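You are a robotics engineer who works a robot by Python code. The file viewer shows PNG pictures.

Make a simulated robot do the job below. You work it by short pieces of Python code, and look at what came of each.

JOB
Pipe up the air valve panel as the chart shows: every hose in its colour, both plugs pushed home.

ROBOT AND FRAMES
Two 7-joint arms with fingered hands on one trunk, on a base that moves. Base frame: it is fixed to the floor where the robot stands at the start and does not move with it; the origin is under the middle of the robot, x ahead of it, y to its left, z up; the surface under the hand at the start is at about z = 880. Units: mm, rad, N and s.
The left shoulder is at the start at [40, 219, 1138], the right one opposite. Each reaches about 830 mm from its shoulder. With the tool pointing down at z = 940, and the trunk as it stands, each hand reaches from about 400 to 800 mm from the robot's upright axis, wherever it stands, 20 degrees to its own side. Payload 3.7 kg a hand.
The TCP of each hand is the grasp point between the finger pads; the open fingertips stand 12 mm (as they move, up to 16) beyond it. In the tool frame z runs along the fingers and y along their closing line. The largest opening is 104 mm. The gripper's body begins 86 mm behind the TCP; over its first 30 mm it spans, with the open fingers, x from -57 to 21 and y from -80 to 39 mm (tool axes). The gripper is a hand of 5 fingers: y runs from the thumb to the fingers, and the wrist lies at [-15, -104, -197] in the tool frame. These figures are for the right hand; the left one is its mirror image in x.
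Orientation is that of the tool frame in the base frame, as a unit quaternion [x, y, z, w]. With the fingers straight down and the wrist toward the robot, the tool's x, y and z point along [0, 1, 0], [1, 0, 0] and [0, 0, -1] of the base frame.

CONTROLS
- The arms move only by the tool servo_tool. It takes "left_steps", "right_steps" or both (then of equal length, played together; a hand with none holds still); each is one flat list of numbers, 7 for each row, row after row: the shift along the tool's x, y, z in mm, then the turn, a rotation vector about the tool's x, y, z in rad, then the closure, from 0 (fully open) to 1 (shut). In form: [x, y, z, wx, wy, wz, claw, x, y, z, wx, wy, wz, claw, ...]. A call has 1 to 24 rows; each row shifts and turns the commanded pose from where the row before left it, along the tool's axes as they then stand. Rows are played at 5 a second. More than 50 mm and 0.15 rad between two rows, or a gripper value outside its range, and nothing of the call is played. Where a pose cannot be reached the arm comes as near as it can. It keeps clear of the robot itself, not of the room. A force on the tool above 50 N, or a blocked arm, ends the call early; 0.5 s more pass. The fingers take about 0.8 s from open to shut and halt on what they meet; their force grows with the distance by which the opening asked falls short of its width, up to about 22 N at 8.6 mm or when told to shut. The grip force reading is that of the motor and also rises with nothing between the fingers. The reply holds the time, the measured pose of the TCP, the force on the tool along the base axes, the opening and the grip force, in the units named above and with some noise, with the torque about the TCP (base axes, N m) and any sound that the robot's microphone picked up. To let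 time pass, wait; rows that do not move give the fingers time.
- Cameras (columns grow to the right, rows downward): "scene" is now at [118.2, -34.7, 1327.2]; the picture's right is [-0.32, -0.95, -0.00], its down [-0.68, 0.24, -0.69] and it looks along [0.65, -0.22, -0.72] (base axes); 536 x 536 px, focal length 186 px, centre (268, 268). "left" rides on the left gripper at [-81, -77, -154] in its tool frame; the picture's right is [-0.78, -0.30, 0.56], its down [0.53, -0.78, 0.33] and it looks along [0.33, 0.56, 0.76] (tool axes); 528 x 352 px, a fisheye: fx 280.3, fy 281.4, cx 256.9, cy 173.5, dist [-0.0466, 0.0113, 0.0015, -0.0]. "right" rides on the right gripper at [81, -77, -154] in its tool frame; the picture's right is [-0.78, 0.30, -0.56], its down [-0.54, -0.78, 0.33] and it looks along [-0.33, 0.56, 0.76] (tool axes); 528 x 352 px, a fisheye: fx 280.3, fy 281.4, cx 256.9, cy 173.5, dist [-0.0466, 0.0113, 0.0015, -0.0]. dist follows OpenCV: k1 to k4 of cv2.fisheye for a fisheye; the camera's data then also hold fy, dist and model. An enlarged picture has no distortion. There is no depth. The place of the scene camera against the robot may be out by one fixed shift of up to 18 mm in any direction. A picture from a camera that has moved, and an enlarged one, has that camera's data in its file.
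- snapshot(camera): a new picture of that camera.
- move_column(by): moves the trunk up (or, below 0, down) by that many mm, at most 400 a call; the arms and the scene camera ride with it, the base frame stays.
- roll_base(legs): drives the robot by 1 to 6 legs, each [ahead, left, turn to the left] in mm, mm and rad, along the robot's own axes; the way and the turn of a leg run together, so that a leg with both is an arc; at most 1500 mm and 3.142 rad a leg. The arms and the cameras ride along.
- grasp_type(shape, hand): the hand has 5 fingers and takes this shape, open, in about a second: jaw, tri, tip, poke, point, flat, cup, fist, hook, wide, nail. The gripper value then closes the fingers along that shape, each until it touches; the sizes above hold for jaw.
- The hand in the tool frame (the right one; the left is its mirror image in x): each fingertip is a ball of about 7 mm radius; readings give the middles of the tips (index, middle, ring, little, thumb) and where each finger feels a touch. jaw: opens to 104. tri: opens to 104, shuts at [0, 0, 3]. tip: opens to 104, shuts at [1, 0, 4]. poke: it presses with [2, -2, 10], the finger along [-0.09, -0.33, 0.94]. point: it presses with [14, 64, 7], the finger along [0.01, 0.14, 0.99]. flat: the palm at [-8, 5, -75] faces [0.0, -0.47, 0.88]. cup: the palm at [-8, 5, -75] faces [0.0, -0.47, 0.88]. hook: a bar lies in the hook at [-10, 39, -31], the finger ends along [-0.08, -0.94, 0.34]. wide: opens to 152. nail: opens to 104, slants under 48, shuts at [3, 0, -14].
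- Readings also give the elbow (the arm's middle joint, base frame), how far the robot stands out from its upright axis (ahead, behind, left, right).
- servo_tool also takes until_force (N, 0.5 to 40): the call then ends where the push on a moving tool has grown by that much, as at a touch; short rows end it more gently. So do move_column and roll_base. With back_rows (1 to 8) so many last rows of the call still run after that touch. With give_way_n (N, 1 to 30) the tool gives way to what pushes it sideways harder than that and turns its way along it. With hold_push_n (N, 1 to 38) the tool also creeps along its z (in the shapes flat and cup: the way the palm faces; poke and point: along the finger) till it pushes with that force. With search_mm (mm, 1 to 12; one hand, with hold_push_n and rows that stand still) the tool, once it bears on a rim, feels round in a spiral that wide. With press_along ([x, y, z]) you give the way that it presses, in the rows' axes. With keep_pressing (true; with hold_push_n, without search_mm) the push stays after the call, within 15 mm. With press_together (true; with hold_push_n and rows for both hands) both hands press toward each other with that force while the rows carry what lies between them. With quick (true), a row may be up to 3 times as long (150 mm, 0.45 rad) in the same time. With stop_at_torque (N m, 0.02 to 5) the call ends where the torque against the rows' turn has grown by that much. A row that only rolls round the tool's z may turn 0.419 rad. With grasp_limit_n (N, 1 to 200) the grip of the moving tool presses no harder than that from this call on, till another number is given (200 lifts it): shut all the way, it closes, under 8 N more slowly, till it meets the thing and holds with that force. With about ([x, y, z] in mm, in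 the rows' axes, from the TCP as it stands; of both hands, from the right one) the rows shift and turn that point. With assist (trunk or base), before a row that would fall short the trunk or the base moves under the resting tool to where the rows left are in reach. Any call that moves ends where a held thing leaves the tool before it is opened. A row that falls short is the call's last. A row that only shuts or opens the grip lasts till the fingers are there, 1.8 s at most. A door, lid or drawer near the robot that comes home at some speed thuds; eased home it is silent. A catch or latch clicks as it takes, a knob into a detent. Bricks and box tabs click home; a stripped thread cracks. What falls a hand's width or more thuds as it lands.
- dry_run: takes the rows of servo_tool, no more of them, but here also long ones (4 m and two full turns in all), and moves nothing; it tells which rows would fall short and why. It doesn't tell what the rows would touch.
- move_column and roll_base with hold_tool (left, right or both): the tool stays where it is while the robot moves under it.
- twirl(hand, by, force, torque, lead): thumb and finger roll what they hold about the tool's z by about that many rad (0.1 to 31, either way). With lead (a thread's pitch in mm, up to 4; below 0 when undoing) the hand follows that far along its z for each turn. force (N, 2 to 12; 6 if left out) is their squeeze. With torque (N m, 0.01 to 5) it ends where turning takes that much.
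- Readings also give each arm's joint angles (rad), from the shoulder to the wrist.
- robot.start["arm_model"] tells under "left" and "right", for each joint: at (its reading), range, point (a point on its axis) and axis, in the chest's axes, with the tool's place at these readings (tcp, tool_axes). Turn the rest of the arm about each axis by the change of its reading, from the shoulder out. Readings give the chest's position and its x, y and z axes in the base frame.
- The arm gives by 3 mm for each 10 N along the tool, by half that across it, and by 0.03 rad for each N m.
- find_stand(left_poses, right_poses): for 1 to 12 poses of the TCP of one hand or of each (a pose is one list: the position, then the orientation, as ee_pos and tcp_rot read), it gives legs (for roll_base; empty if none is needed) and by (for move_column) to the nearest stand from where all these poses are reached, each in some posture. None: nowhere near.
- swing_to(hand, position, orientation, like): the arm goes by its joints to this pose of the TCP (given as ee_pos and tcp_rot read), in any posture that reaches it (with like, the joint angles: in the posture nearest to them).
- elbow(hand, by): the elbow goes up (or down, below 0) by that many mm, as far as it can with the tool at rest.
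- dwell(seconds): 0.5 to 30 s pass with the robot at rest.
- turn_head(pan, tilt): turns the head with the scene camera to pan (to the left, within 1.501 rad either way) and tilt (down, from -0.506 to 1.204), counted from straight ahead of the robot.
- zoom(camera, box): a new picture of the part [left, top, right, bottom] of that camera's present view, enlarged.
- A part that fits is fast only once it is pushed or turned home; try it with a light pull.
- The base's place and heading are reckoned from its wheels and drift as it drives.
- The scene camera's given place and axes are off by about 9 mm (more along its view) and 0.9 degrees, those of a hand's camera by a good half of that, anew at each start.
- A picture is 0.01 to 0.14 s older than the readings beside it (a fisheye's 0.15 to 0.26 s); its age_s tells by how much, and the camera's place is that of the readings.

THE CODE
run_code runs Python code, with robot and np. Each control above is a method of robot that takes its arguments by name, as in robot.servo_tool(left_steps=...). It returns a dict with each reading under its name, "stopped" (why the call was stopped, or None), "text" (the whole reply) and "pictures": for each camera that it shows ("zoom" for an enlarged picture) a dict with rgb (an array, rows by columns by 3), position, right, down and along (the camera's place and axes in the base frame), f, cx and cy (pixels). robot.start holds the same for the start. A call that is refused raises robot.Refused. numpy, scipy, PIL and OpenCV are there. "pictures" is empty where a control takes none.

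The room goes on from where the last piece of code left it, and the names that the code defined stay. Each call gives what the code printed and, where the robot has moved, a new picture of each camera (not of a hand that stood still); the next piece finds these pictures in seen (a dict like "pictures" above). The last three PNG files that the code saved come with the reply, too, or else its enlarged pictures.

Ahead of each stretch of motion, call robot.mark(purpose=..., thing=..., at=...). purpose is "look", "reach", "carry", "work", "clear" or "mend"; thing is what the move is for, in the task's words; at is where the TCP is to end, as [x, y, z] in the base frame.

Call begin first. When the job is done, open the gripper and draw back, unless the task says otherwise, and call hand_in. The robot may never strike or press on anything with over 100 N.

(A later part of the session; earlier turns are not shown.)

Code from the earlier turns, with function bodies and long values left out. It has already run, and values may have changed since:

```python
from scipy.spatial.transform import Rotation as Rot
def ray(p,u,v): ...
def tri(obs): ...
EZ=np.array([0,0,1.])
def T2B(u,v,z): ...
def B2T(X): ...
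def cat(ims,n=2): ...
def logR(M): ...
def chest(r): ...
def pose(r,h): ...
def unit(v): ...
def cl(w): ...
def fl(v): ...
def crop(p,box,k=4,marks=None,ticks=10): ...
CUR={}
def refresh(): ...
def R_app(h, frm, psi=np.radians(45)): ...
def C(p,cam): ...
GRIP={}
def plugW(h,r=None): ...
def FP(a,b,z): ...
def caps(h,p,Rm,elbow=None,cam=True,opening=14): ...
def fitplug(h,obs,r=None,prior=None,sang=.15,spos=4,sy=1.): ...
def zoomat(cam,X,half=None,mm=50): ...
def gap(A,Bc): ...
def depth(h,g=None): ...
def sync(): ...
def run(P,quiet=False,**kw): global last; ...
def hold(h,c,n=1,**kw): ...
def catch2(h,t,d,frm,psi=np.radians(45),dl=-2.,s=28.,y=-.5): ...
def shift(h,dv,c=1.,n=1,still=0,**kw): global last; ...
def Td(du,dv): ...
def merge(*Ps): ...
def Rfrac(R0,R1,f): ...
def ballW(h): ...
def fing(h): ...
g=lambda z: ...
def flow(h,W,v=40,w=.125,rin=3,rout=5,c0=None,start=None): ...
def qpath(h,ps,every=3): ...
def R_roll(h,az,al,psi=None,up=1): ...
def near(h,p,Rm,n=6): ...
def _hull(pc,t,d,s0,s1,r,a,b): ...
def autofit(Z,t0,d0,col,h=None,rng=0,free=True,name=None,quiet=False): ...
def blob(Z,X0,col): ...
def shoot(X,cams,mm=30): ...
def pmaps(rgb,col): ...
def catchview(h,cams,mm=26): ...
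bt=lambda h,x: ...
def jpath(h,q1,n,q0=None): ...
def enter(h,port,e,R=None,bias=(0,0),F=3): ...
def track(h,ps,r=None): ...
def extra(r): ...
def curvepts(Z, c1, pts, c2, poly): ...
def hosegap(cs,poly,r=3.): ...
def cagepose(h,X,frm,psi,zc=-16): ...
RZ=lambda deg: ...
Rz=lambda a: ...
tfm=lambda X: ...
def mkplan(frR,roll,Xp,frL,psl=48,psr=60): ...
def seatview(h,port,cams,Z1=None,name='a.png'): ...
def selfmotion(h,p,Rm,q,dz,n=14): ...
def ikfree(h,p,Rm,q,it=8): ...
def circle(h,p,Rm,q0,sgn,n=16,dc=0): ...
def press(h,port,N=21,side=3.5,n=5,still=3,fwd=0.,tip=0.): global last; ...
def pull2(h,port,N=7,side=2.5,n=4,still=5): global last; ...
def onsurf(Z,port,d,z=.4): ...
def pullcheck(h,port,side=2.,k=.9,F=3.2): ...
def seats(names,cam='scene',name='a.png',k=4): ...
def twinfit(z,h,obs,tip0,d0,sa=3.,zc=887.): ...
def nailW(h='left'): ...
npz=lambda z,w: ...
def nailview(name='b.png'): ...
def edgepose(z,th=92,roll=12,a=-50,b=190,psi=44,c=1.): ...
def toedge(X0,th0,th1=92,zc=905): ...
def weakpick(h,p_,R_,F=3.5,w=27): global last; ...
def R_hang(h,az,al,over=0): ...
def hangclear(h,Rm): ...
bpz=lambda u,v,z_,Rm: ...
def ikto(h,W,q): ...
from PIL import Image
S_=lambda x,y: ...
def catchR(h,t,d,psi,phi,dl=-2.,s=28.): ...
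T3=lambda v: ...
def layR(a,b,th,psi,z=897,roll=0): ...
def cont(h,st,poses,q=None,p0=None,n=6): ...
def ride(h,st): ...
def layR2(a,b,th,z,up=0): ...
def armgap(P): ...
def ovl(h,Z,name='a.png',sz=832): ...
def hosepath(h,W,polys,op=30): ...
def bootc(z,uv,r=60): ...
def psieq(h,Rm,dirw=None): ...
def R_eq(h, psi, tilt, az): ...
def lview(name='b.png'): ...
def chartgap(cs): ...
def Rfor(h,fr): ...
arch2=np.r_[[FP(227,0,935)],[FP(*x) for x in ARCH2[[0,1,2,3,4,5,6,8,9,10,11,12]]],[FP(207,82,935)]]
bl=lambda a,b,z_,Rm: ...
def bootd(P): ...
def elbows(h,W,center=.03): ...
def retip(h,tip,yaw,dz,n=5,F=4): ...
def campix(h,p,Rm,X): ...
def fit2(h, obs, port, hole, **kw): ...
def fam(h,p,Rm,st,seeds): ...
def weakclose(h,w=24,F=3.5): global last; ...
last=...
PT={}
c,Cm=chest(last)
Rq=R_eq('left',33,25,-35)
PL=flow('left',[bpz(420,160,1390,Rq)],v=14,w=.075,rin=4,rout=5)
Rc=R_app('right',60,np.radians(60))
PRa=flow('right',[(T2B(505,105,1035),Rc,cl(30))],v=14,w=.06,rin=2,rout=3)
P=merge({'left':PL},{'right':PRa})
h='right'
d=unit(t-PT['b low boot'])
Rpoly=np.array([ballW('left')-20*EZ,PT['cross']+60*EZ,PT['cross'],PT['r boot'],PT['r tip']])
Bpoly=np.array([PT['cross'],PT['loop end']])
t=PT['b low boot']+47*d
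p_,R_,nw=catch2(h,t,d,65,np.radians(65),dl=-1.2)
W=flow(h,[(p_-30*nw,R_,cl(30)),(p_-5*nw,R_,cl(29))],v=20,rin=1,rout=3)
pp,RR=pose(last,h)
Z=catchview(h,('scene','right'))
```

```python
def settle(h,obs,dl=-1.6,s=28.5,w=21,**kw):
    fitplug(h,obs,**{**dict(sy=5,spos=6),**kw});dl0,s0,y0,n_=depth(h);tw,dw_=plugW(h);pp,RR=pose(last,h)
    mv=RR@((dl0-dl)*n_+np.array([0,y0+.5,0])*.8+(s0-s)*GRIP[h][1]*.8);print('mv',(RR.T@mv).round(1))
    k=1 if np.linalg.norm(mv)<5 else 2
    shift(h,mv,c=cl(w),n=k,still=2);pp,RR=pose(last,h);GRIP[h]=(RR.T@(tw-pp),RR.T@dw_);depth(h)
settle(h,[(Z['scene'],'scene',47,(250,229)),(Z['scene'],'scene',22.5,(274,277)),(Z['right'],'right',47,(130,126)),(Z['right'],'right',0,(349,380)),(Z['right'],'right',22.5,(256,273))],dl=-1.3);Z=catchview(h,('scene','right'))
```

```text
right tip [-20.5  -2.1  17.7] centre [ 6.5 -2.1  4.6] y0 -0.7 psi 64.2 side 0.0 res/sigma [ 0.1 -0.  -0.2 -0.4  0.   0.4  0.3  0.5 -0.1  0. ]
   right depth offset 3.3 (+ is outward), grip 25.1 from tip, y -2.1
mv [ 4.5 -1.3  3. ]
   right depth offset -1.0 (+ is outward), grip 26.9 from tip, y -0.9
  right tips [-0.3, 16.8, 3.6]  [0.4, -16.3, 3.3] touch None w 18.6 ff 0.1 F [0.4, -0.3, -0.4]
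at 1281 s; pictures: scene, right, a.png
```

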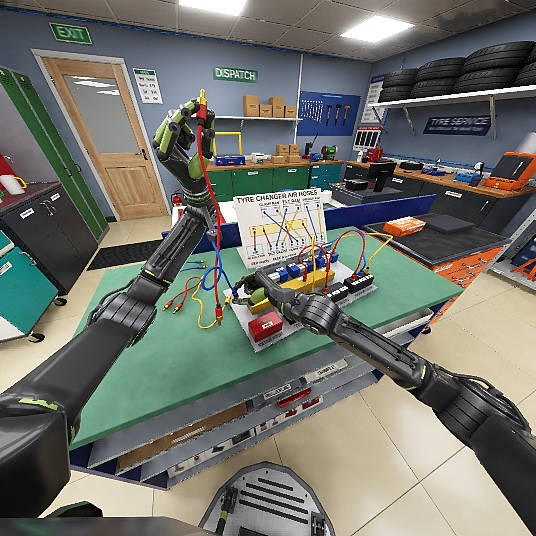

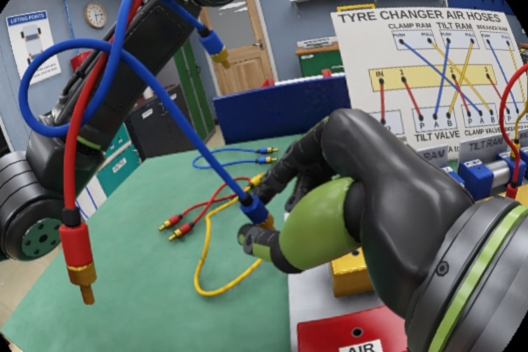

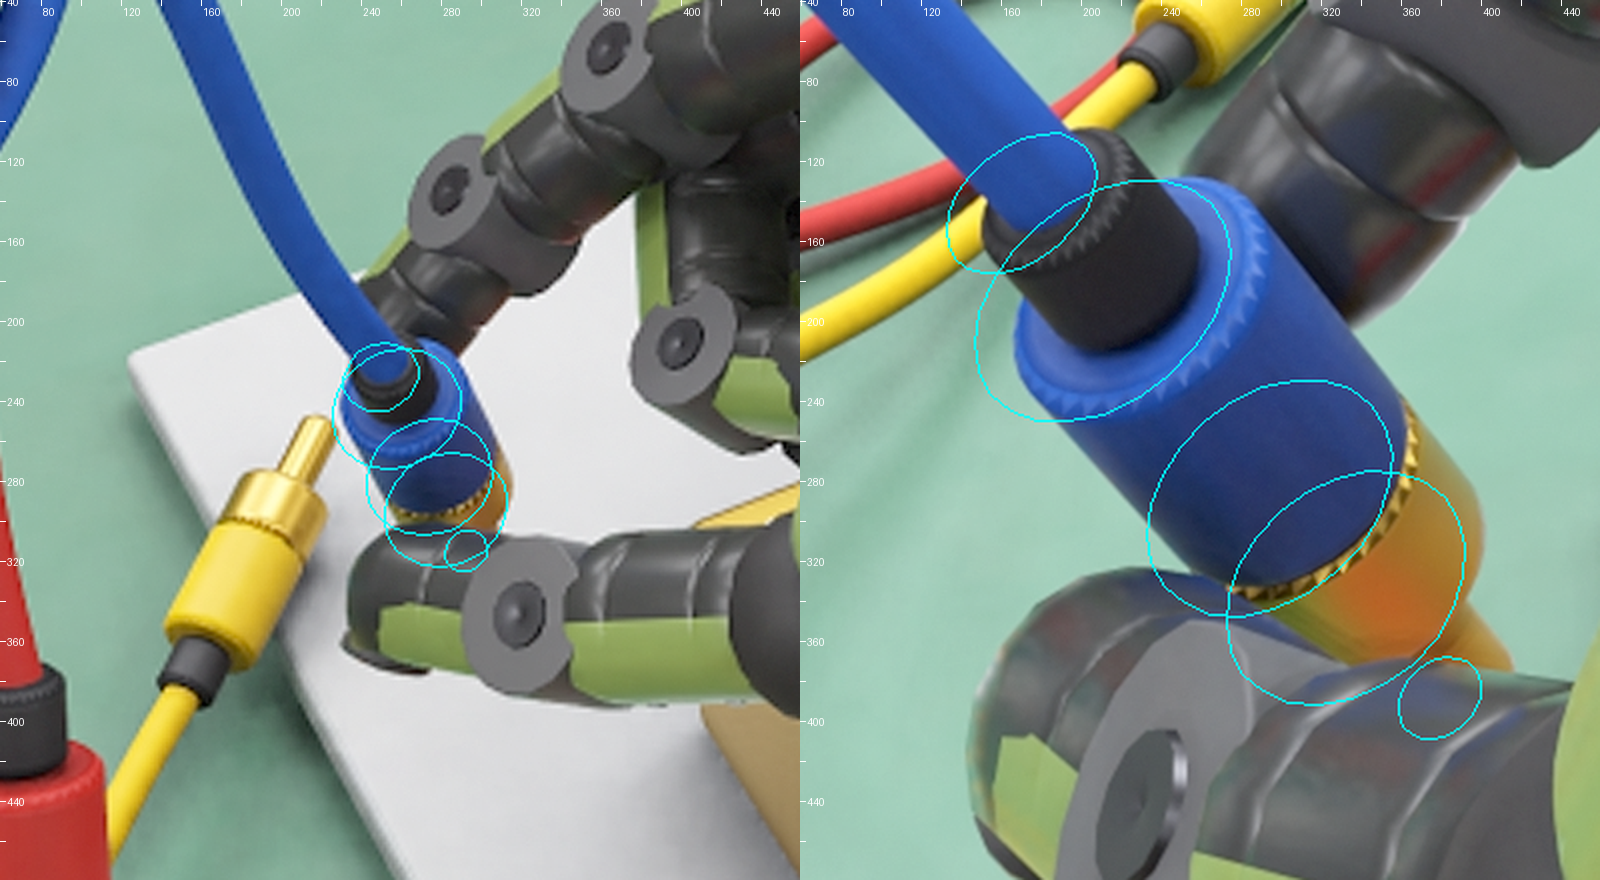

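```python
z=zoomat('right',plugW(h)[0]-26*plugW(h)[1],mm=26);print(bootc(z,(190,160)),bootc(Z['right'],(190,160)))
fitplug(h,[(Z['scene'],'scene',47,(255,222)),(Z['scene'],'scene',22.5,(280,271)),(Z['right'],'right',47,(188,138)),(Z['right'],'right',22.5,(305,279))],sy=4,spos=4);dl0=depth(h)[0]
assert -2.7<dl0<-.6
hold(h,1.,n=2,grasp_limit_n=200);Z=catchview(h,('scene','right'))
```

```text
[208.1 167.4] [208.2 168.1]
right tip [-25.6   0.   13.6] centre [1.6 0.6 1. ] y0 0.2 psi 65.2 side -1.1 res/sigma [ 0.   0.3 -0.1  0.2  0.  -0.5  0.1 -0.4]
   right depth offset -2.1 (+ is outward), grip 27.9 from tip, y 0.5
  right tips [1.4, 11.3, 4.8]  [-2.0, -9.7, 2.3] touch [[-0.2, 6.5, 3.3], None, None, None, [-1.1, -4.9, 0.2]] w 7.7 ff 21.9 F [-0.7, 0.5, -0.4]
at 1283 s; pictures: scene, right, a.png
```

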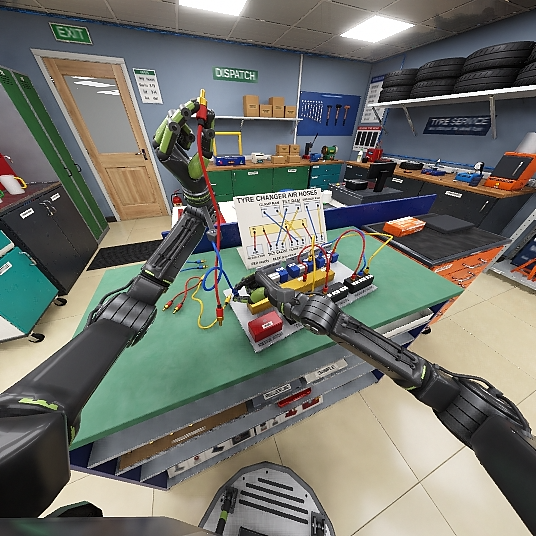

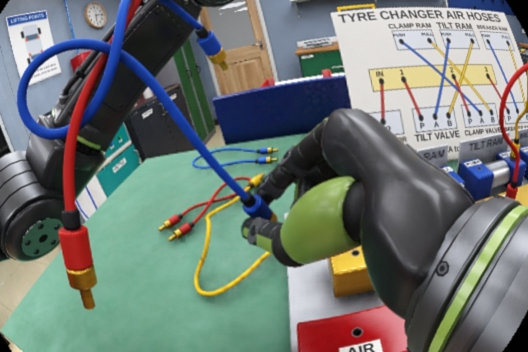

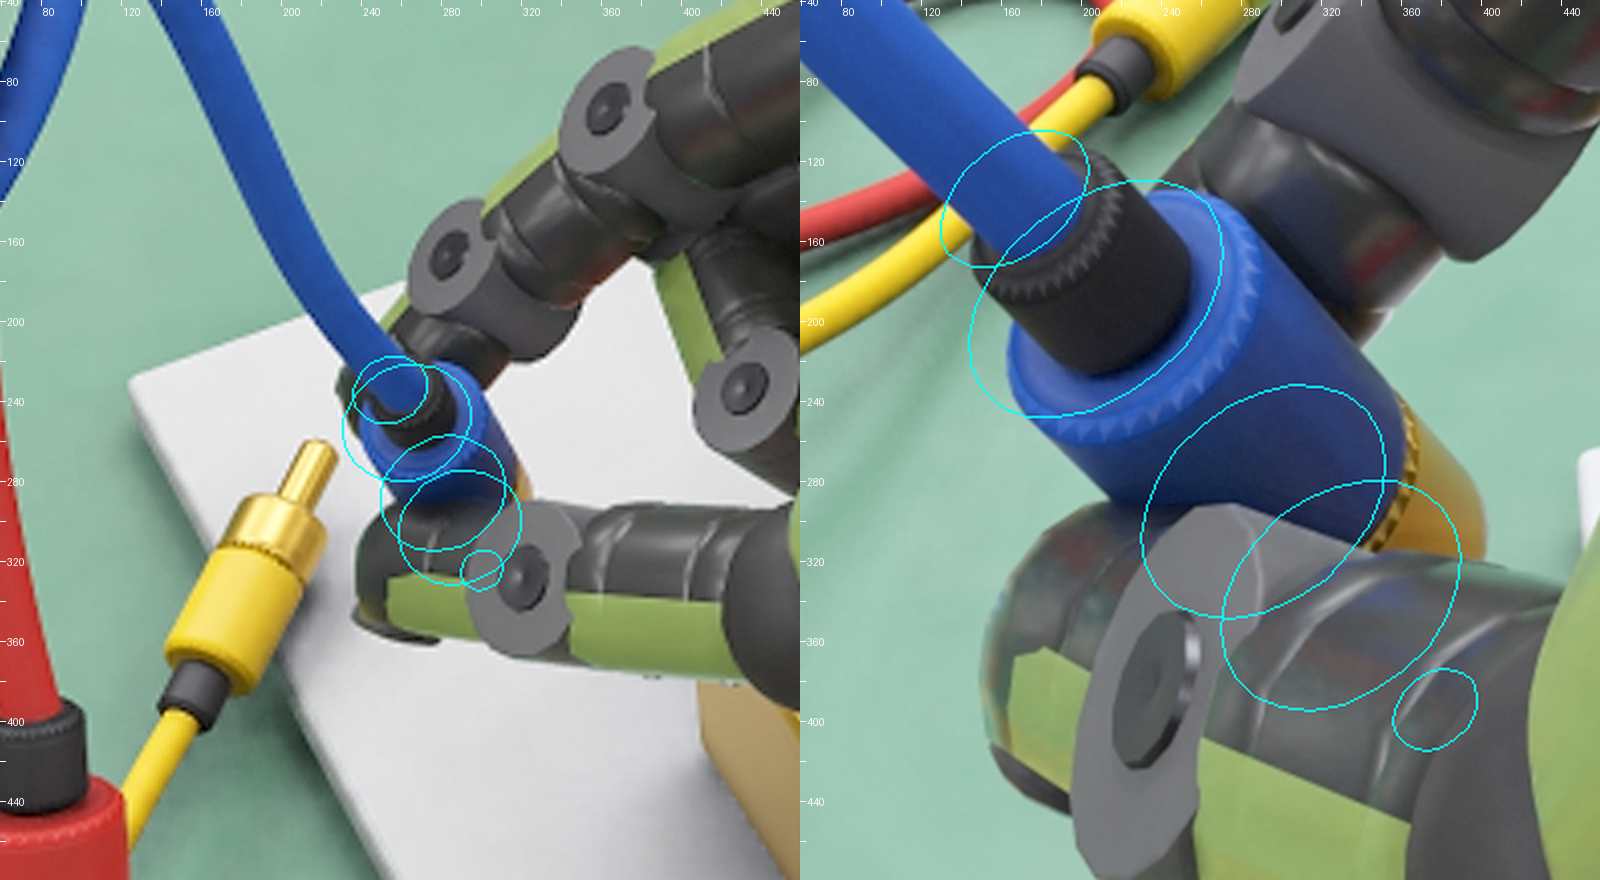

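```python
fitplug(h,[(Z['scene'],'scene',47,(264,237)),(Z['right'],'right',47,(182,152)),(Z['right'],'right',22.5,(305,283))],sy=2,spos=4);depth(h)
hold('right',1.,n=1,grasp_limit_n=13);fing('right')
c,Cm=chest(last);R0=pose(last,h)[1];L0=layR2(-64,92,22,912,3)
Rmid=Rfrac(R0,L0[1],.25);print('pin',T3(Rmid@GRIP[h][1]),'z',T3(Rmid[:,2]),np.degrees(np.linalg.norm(logR(R0.T@L0[1]))))
PRa=flow(h,[(T2B(375,135,985),Rfrac(R0,Rmid,.6),1.),(T2B(325,118,945),Rmid,1.)],v=14,rin=2,rout=3)
PL=flow('left',[bpz(275,215,1478,R_eq('left',33,25,-5))],v=14,rin=2,rout=3);P=merge({'right':PRa},{'left':PL});print(len(P['left']))
track('right',P['right']);track('left',P['left']);print(armgap(P));hosepath('right',P['right'],[arch2],op=14)
reg=[(np.array([FP(-30,b_,922),FP(30,b_,922)])) for b_ in(-17,17)];print([round(min(hosegap(caps(h,a,b),r_,8) for r_ in reg)) for a,b,_ in P['right']])
```

```text
right tip [-27.1   1.1  12.3] centre [ 0.2  0.7 -0.2] y0 0.8 psi 65.3 side 0.8 res/sigma [-0.1  0.1  0.2 -0.3 -0.1  0. ]
   right depth offset -3.8 (+ is outward), grip 28.7 from tip, y 0.7
  right tips [1.6, 11.1, 3.7]  [0.5, -10.1, 1.1] touch [[1.1, 7.0, 2.9], None, None, None, [-0.1, -4.9, 1.6]] w 7.3 ff 14.0 F [-0.7, -0.3, -0.4]
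pin [ 0.5  0.3 -0.8] z [-0.6  0.3 -0.8] 87.1452113058819
16
  track right end [ 0.84  0.07 -1.32  1.86  0.24 -0.91  1.29] min margin 0.47 maxerr 0.0 elbow over table z 9999
  track left end [ 1.08  0.84 -0.26  1.39  0.43  1.17  0.63] min margin 0.60 maxerr 0.0 elbow over table z 1054
[121, 127, 136, 143, 151, 160, 169, 179, 190, 197, 204, 211, 218, 223, 227, 227]
[[100 106 115 126 136 147 157 167 177 187 196 206 215 221 225 227]
 [945 944 942 941 940 939 938 937 935 933 931 928 926 924 923 923]]
[72, 71, 70, 68, 66, 64, 63, 63, 63, 64, 65, 66, 67, 69, 69, 70]
at 1285 s; pictures: scene
```

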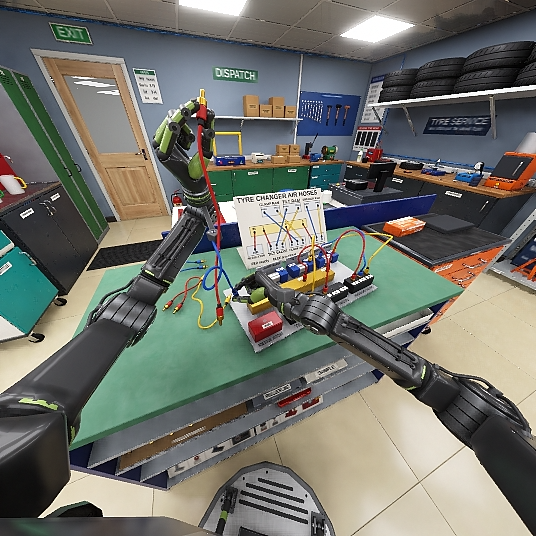

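```python
Rmid=Rfrac(R0,L0[1],.18)
PRa=flow(h,[(T2B(375,138,985),Rfrac(R0,Rmid,.6),1.),(T2B(325,122,945),Rmid,1.)],v=14,rin=2,rout=3);P=merge({'right':PRa},{'left':PL})
robot.mark(purpose='work',thing='peel the blue hose off the held red one',at=fl(P['right'][-1][0]))
run(P,until_force=3);fing('left');fing('right');refresh()
Z={k:zoomat(k,T2B(290,160,1060),mm=190) for k in('scene',)};Image.fromarray(Z['scene']['rgb']).resize((1000,1000),Image.LANCZOS).save('a.png')
```

```text
>> ['stopped in row 16 (right hand): the held thing left the tool; the commanded pose is now the measured one']
   right err [1.5 1.7 4.1] rot 0.009
   left err [ 6.1 -3.8 -3.3] rot 0.027
  left tips [-1.0, 10.0, 3.6]  [-1.4, -11.5, 2.2] touch [[-0.9, 6.2, 3.7], None, None, None, [-1.0, -7.6, 2.0]] w 9.4 ff 21.6 F [-0.1, 0.7, -0.9]
  right tips [0.6, 7.1, 5.0]  [0.6, -5.5, 2.9] touch None w 0.0 ff 5.1 F [-0.4, 0.1, -0.5]
at 1297 s; pictures: scene, right, left, a.png
```

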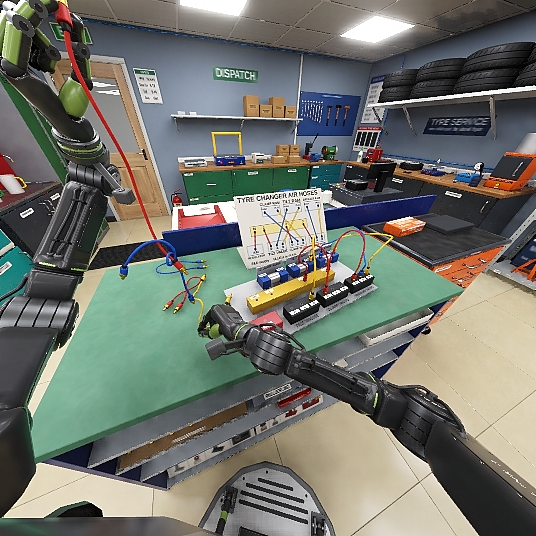

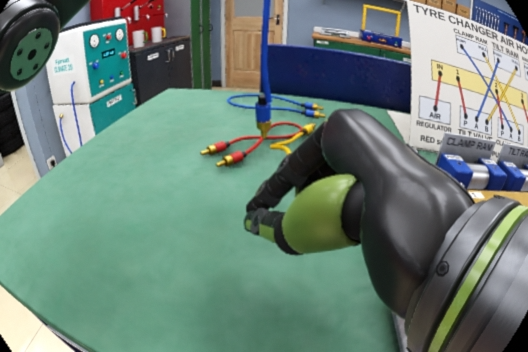

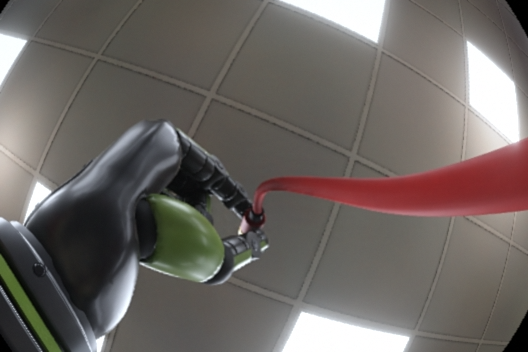

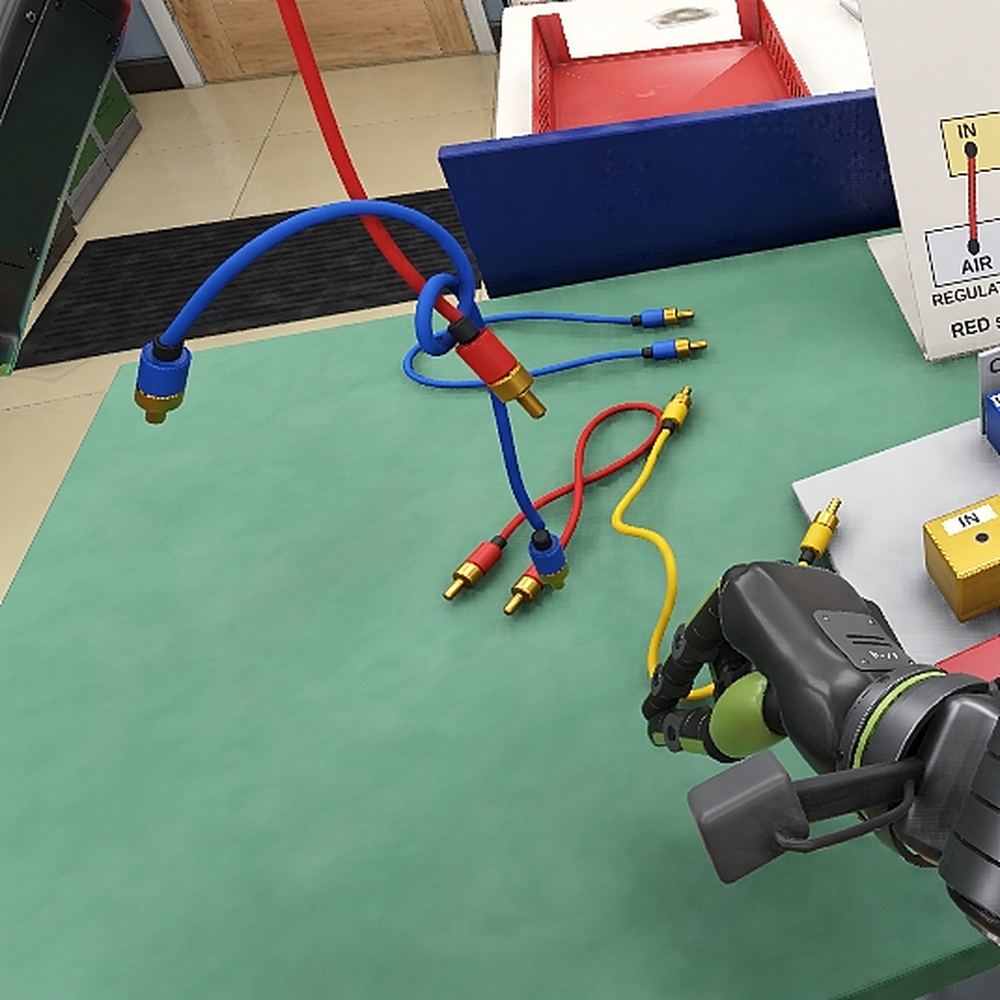

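```python
refresh();z=robot.zoom(camera='scene',box=[150,238,194,282])['pictures']['zoom'];z2=robot.zoom(camera='scene',box=[112,225,212,325])['pictures']['zoom']
cat([Image.fromarray(g(x)['rgb']).resize((936,936),Image.LANCZOS) for x in(z,z2)],2).save('a.png')
Image.fromarray(CUR['right']['rgb']).resize((1056,704),Image.LANCZOS).save('b.png');print(B2T(ballW('left')),B2T(pose(last,'right')[0]))
```

```text
[ 281.6  212.1 1474.7] [326.2 123.9 949.1]
at 1299 s; pictures: a.png, b.png
```

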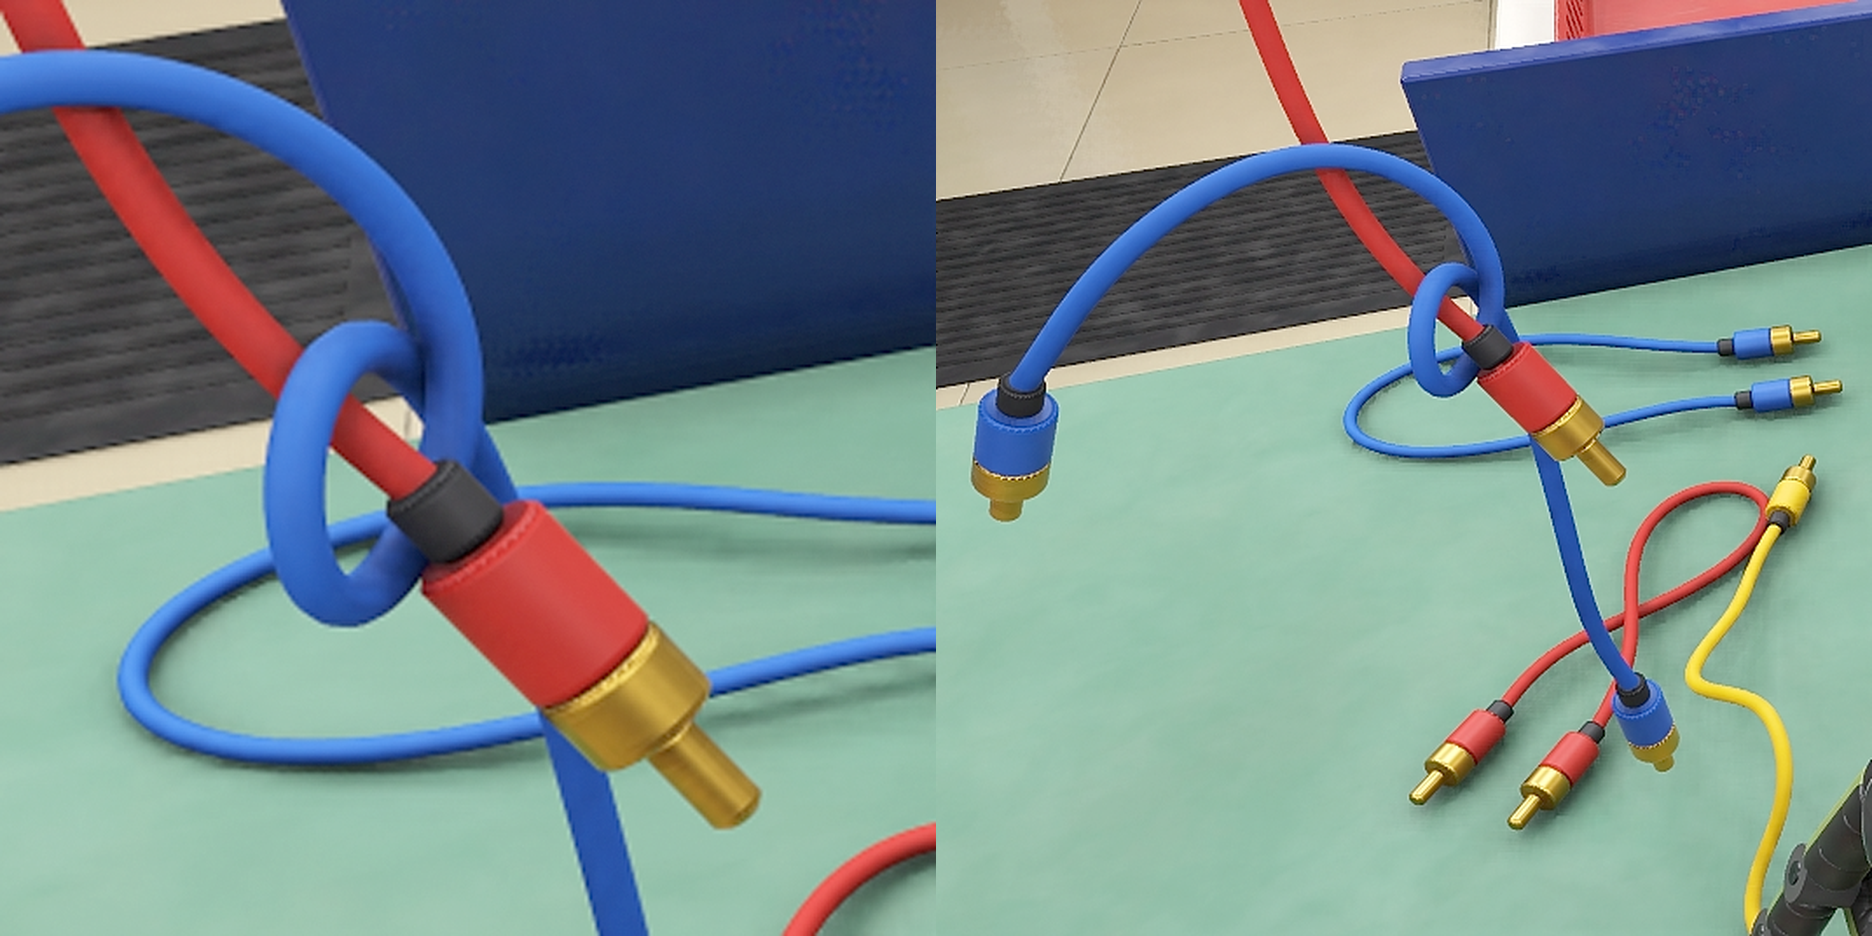

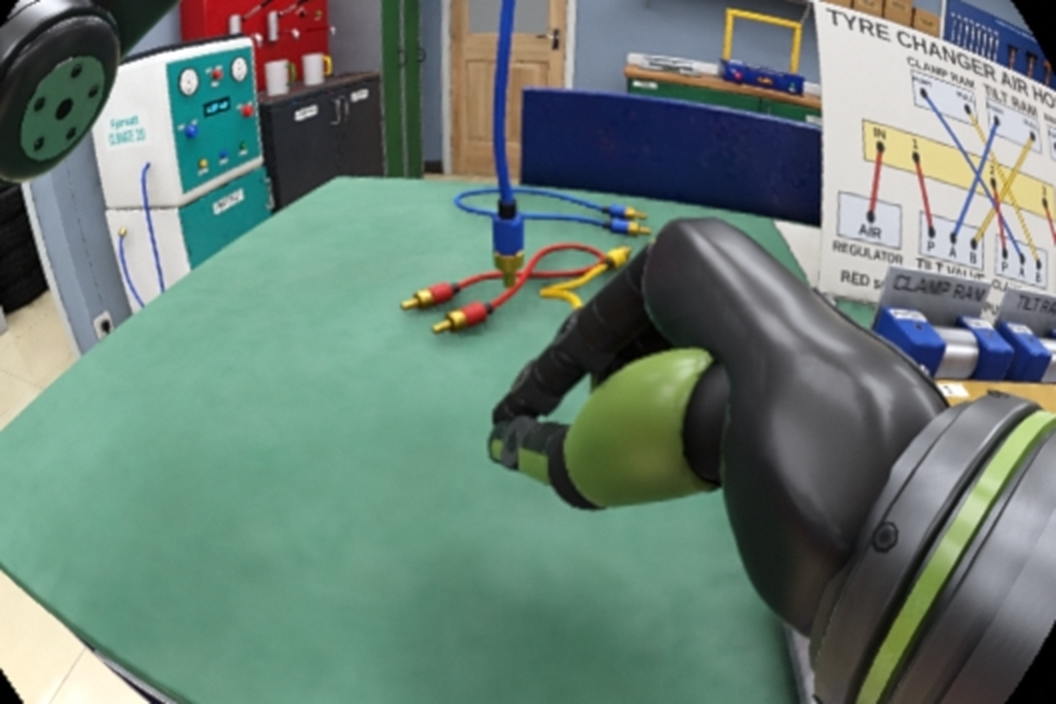

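```python
import inspect
sync()
Image.fromarray(CUR['scene']['rgb']).resize((1072,1072),Image.LANCZOS).save('a.png')
cat([Image.fromarray(CUR[c]['rgb']).resize((1056,704),Image.LANCZOS) for c in('left','right')],1).save('b.png')
```

```text
at 1299 s; pictures: a.png, b.png
```

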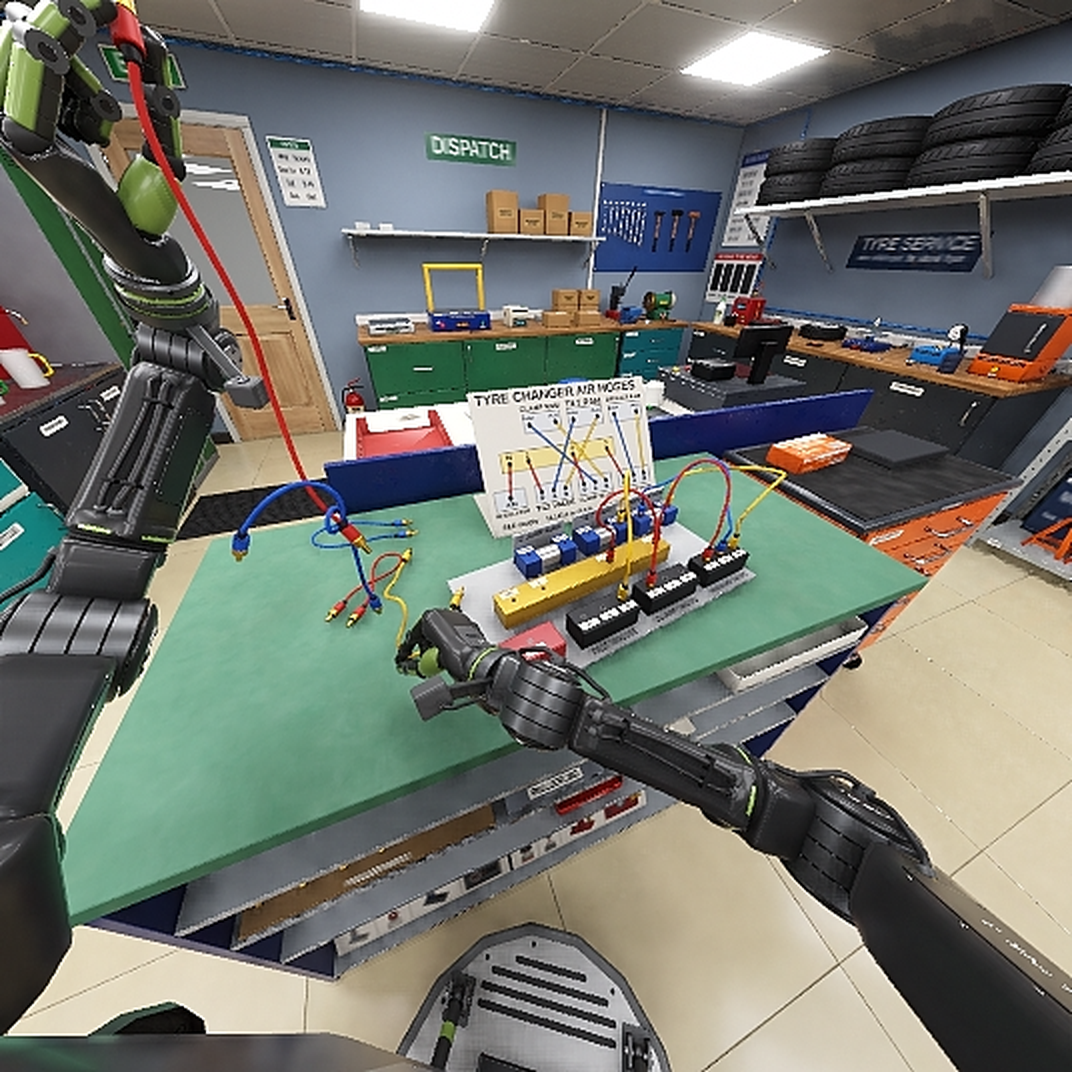

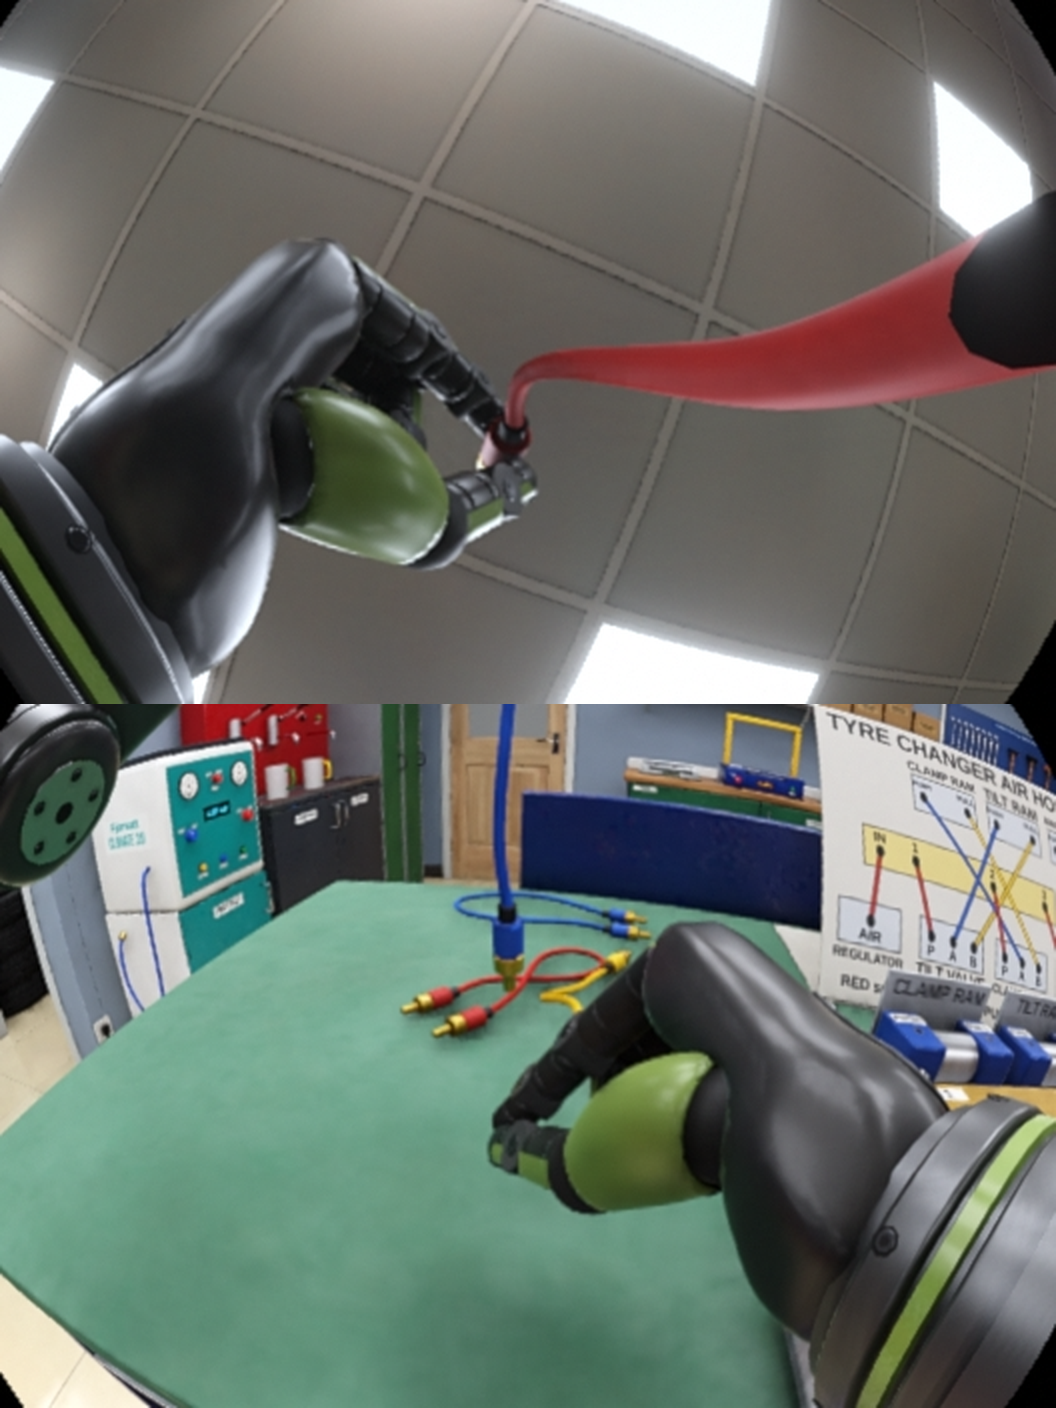

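```python
z1=robot.zoom(camera='scene',box=[105,215,215,325])['pictures']['zoom']
z2=robot.zoom(camera='scene',box=[145,235,195,285])['pictures']['zoom']
z3=robot.zoom(camera='right',box=[200,0,350,150])['pictures']['zoom']
print(z1['rgb'].shape,z2['rgb'].shape,z3['rgb'].shape)
cat([crop(z1,(0,0,z1['rgb'].shape[1],z1['rgb'].shape[0]),2,ticks=20),crop(z2,(0,0,z2['rgb'].shape[1],z2['rgb'].shape[0]),2,ticks=20)],2).resize((2000,1000)).save('a.png')
crop(z3,(0,0,z3['rgb'].shape[1],z3['rgb'].shape[0]),2,ticks=20).save('b.png')
fing('left');fing('right');print(B2T(CUR['scene']['position']),B2T(CUR['right']['position']),B2T(CUR['left']['position']))
```

```text
(536, 536, 3) (536, 536, 3) (528, 528, 3)
  left tips [-1.0, 10.0, 3.6]  [-1.4, -11.5, 2.2] touch [[-0.9, 6.2, 3.7], None, None, None, [-1.0, -7.6, 2.0]] w 9.4 ff 21.6 F [-0.1, 0.7, -0.9]
  right tips [0.6, 7.1, 5.0]  [0.6, -5.5, 2.9] touch None w 0.0 ff 5.1 F [-0.4, 0.1, -0.5]
[ 389.5 -196.6 1384. ] [ 355.2  -12.2 1078.7] [ 264.3  219.8 1282.6]
at 1299 s; pictures: a.png, b.png
```

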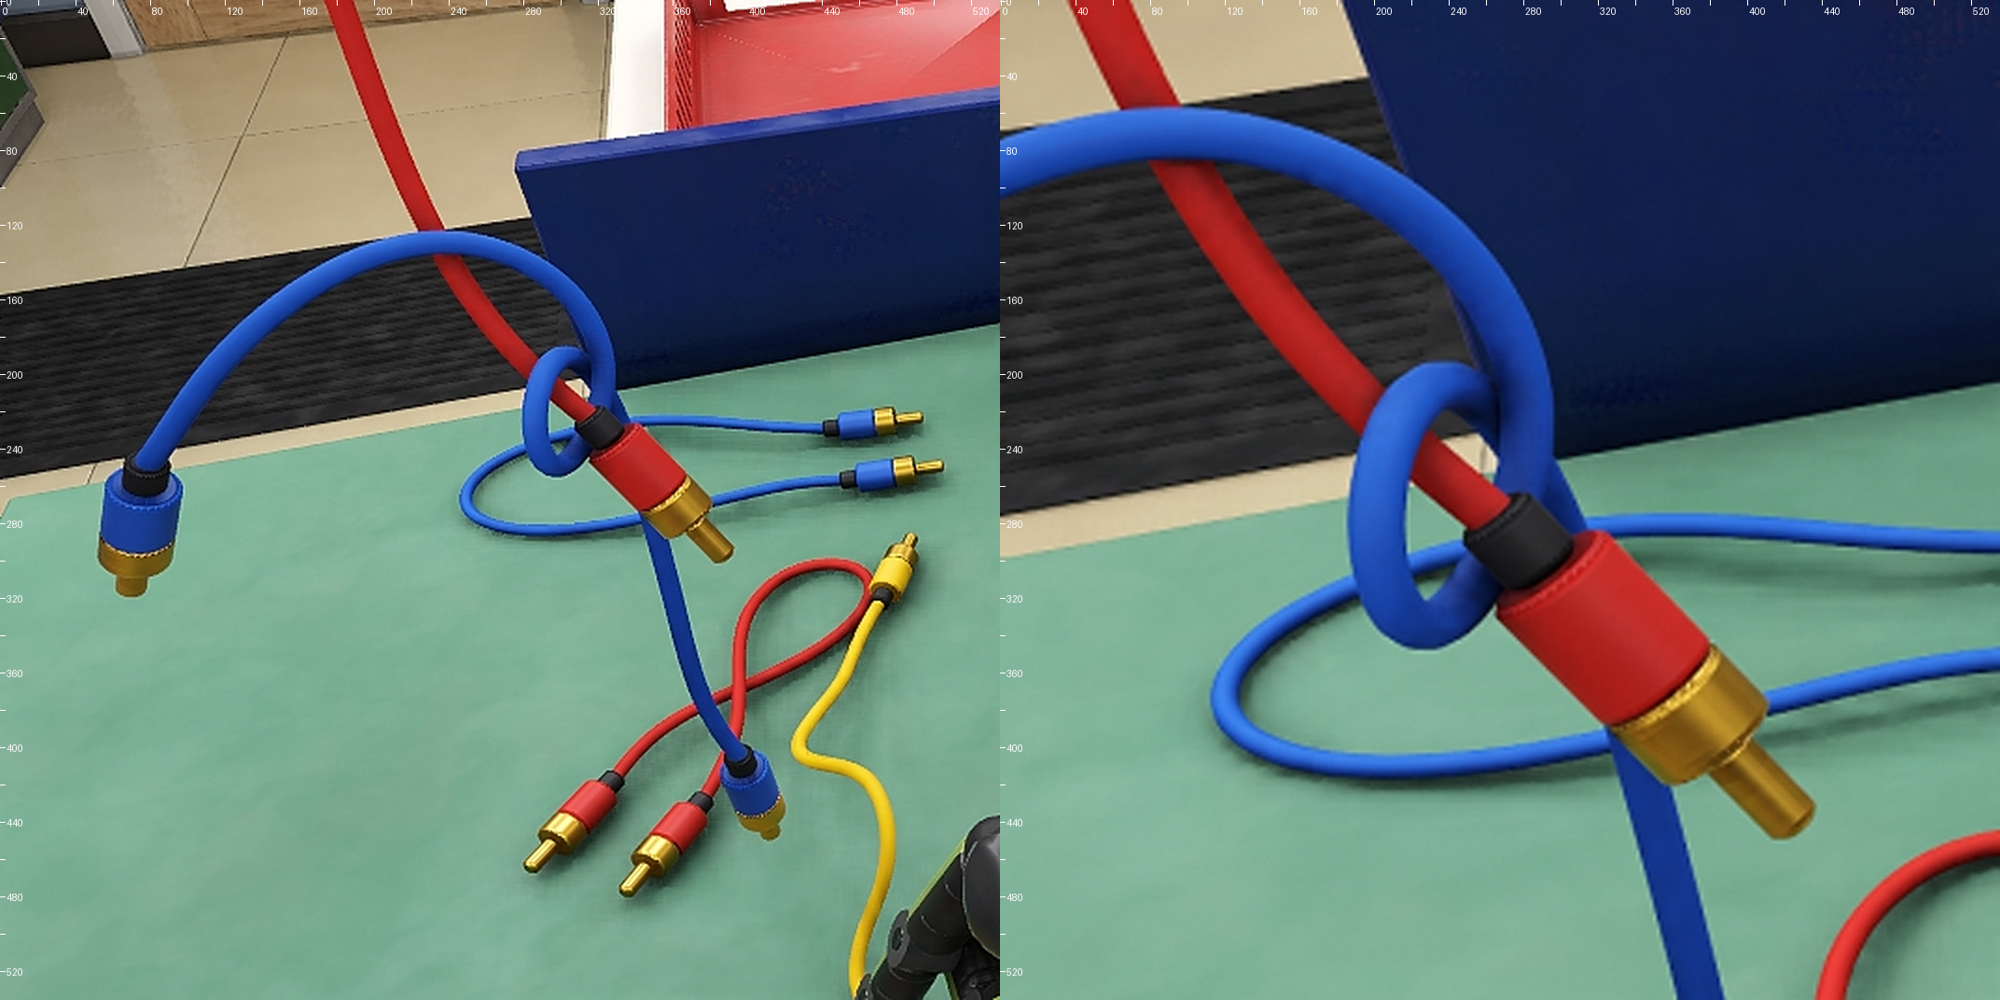

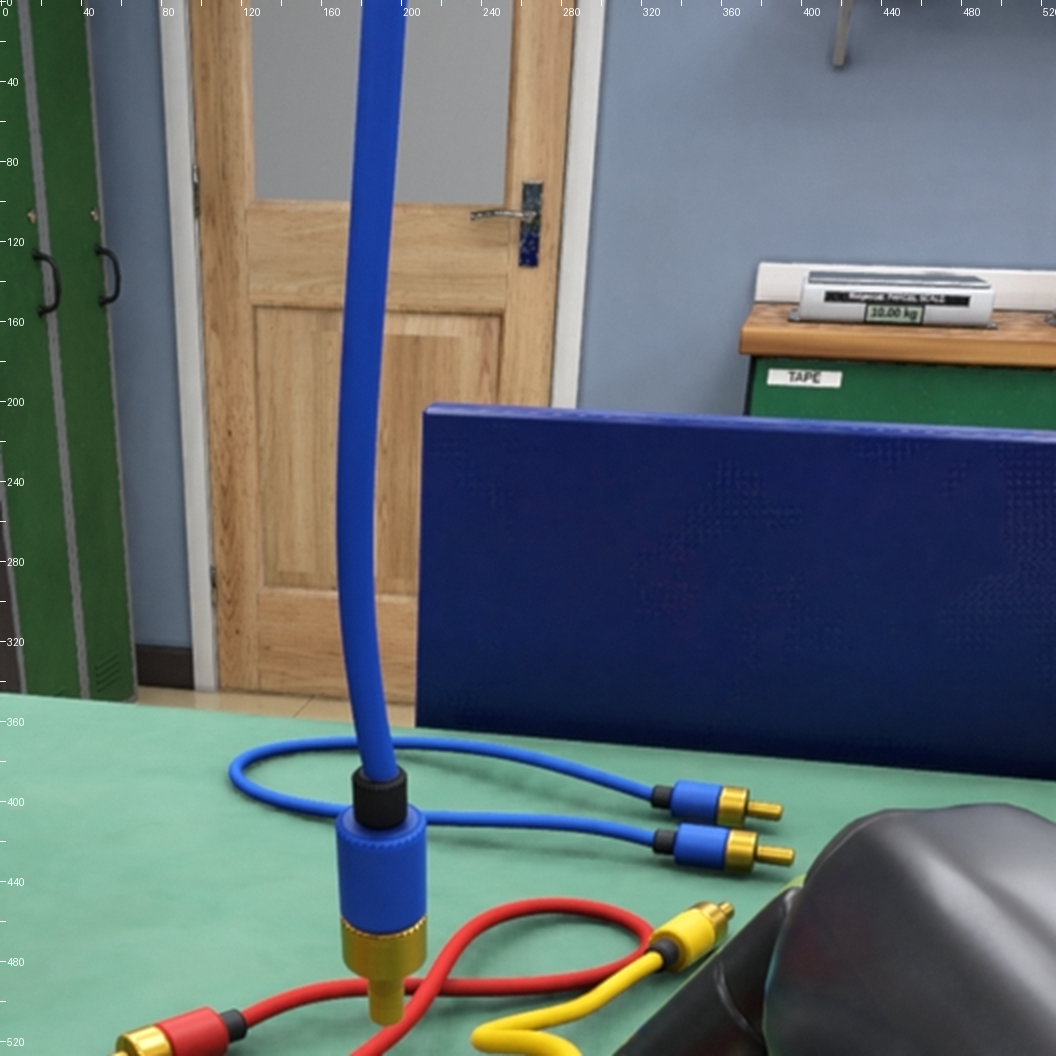

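```python
k=536/1000
print(tri([(C(z1,'scene'),769*k,836*k),(C(z3,'right'),387/2,1022/2)]))
Xb=tri([(C(z1,'scene'),741*k,752*k),(C(z3,'right'),380/2,775/2)]);print(B2T(Xb[0]),Xb[1])
Xt=tri([(C(z1,'scene'),769*k,836*k),(C(z3,'right'),387/2,1022/2)]);print(B2T(Xt[0]))
# distance by the apparent width of the plugs
def dist_by_w(z,c,p1,p2,D=14.):
    o,d1=ray(C(z,c),*p1);o,d2=ray(C(z,c),*p2);a=np.arccos(d1@d2);r=D/2/np.sin(a/2);return o+r*unit(d1+d2)
print('blue low',B2T(dist_by_w(z1,'scene',(724*k,794*k),(777*k,775*k))))
print('blue up',B2T(dist_by_w(z1,'scene',(102*k,512*k),(179*k,522*k))))
print('red',B2T(dist_by_w(z2,'scene',(557*k,668*k),(657*k,592*k))))
print({k_:(np.round(v,1) if k_!='rgb' else 0) for k_,v in z2.items() if k_ in('f','cx','cy','along')})
print(last['left_elbow'] if 'left_elbow' in last else [k_ for k_ in last.keys()])
```

```text
(array([ 673.1, -302.3,  955. ]), [0.4, 0.4])
[ 305.3  202.6 1000.2] [1.3, 1.3]
[304.  211.1 955. ]
blue low [ 312.8  166.4 1021. ]
blue up [ 206.8  189.4 1126.3]
red [ 306.   206.6 1102.8]
{'along': array([ 0.4,  0.7, -0.6]), 'f': np.float64(1991.1), 'cx': np.float64(1318.6), 'cy': np.float64(353.8)}
[439.1, -346.2, 1096.3]
at 1299 s; pictures: none, as the robot has not moved
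```

```python
c,Cm=chest(last)
def Rh(th,pit,rho):
    d=Td(np.cos(np.radians(th)),np.sin(np.radians(th)));z=d*np.cos(np.radians(pit))-EZ*np.sin(np.radians(pit));y=np.cross(d,EZ);R0=np.c_[np.cross(y,z),y,z]
    return Rot.from_rotvec(np.radians(rho)*z).as_matrix()@R0
p,Rm=pose(last,'right');print([T3(Rm[:,i]) for i in range(3)],np.round(last['right_joint angles'],2))
print(robot.start['arm_model']['right'].keys() if isinstance(robot.start['arm_model']['right'],dict) else robot.start['arm_model']['right'])
A=T2B(287,197,1113)
for th in(65,80,95,110):
  for pit in(0,20,40):
    print(th,pit,cont('right',(c,Cm),[(A-45*Rh(th,pit,0)[:,2],Rh(th,pit,0)),(A,Rh(th,pit,0)),(A,Rh(th,pit,30)),(A-30*EZ,Rh(th,pit,60)),(A-60*EZ,Rh(th,pit,80))])[0])
```

```text
[array([-0.8, -0.2,  0.6]), array([0.1, 0.9, 0.4]), array([-0.6,  0.3, -0.7])] [ 0.8  0.1 -1.3  1.9  0.2 -0.8  1.3]
dict_keys(['at', 'range', 'point', 'axis', 'slides', 'tcp', 'tool_axes'])
65 0 [-1.0, -1.0, -1.0, -1.0, -1.0]
65 20 [-1.0, -1.0, -1.0, -1.0, -1.0]
65 40 [-1.0, -1.0, -1.0, -1.0, -1.0]
80 0 [-1.0, -1.0, -1.0, -1.0, -1.0]
80 20 [-1.0, -1.0, -1.0, -1.0, -1.0]
80 40 [-1.0, -1.0, -1.0, -1.0, -1.0]
95 0 [-1.0, -1.0, -1.0, -1.0, -1.0]
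95 20 [-1.0, -1.0, -1.0, -1.0, -1.0]
95 40 [-1.0, -1.0, -1.0, -1.0, -1.0]
110 0 [-1.0, -1.0, -1.0, -1.0, -1.0]
110 20 [-1.0, -1.0, -1.0, -1.0, -1.0]
110 40 [-1.0, -1.0, -1.0, -1.0, -1.0]
at 1299 s; pictures: none, as the robot has not moved
```

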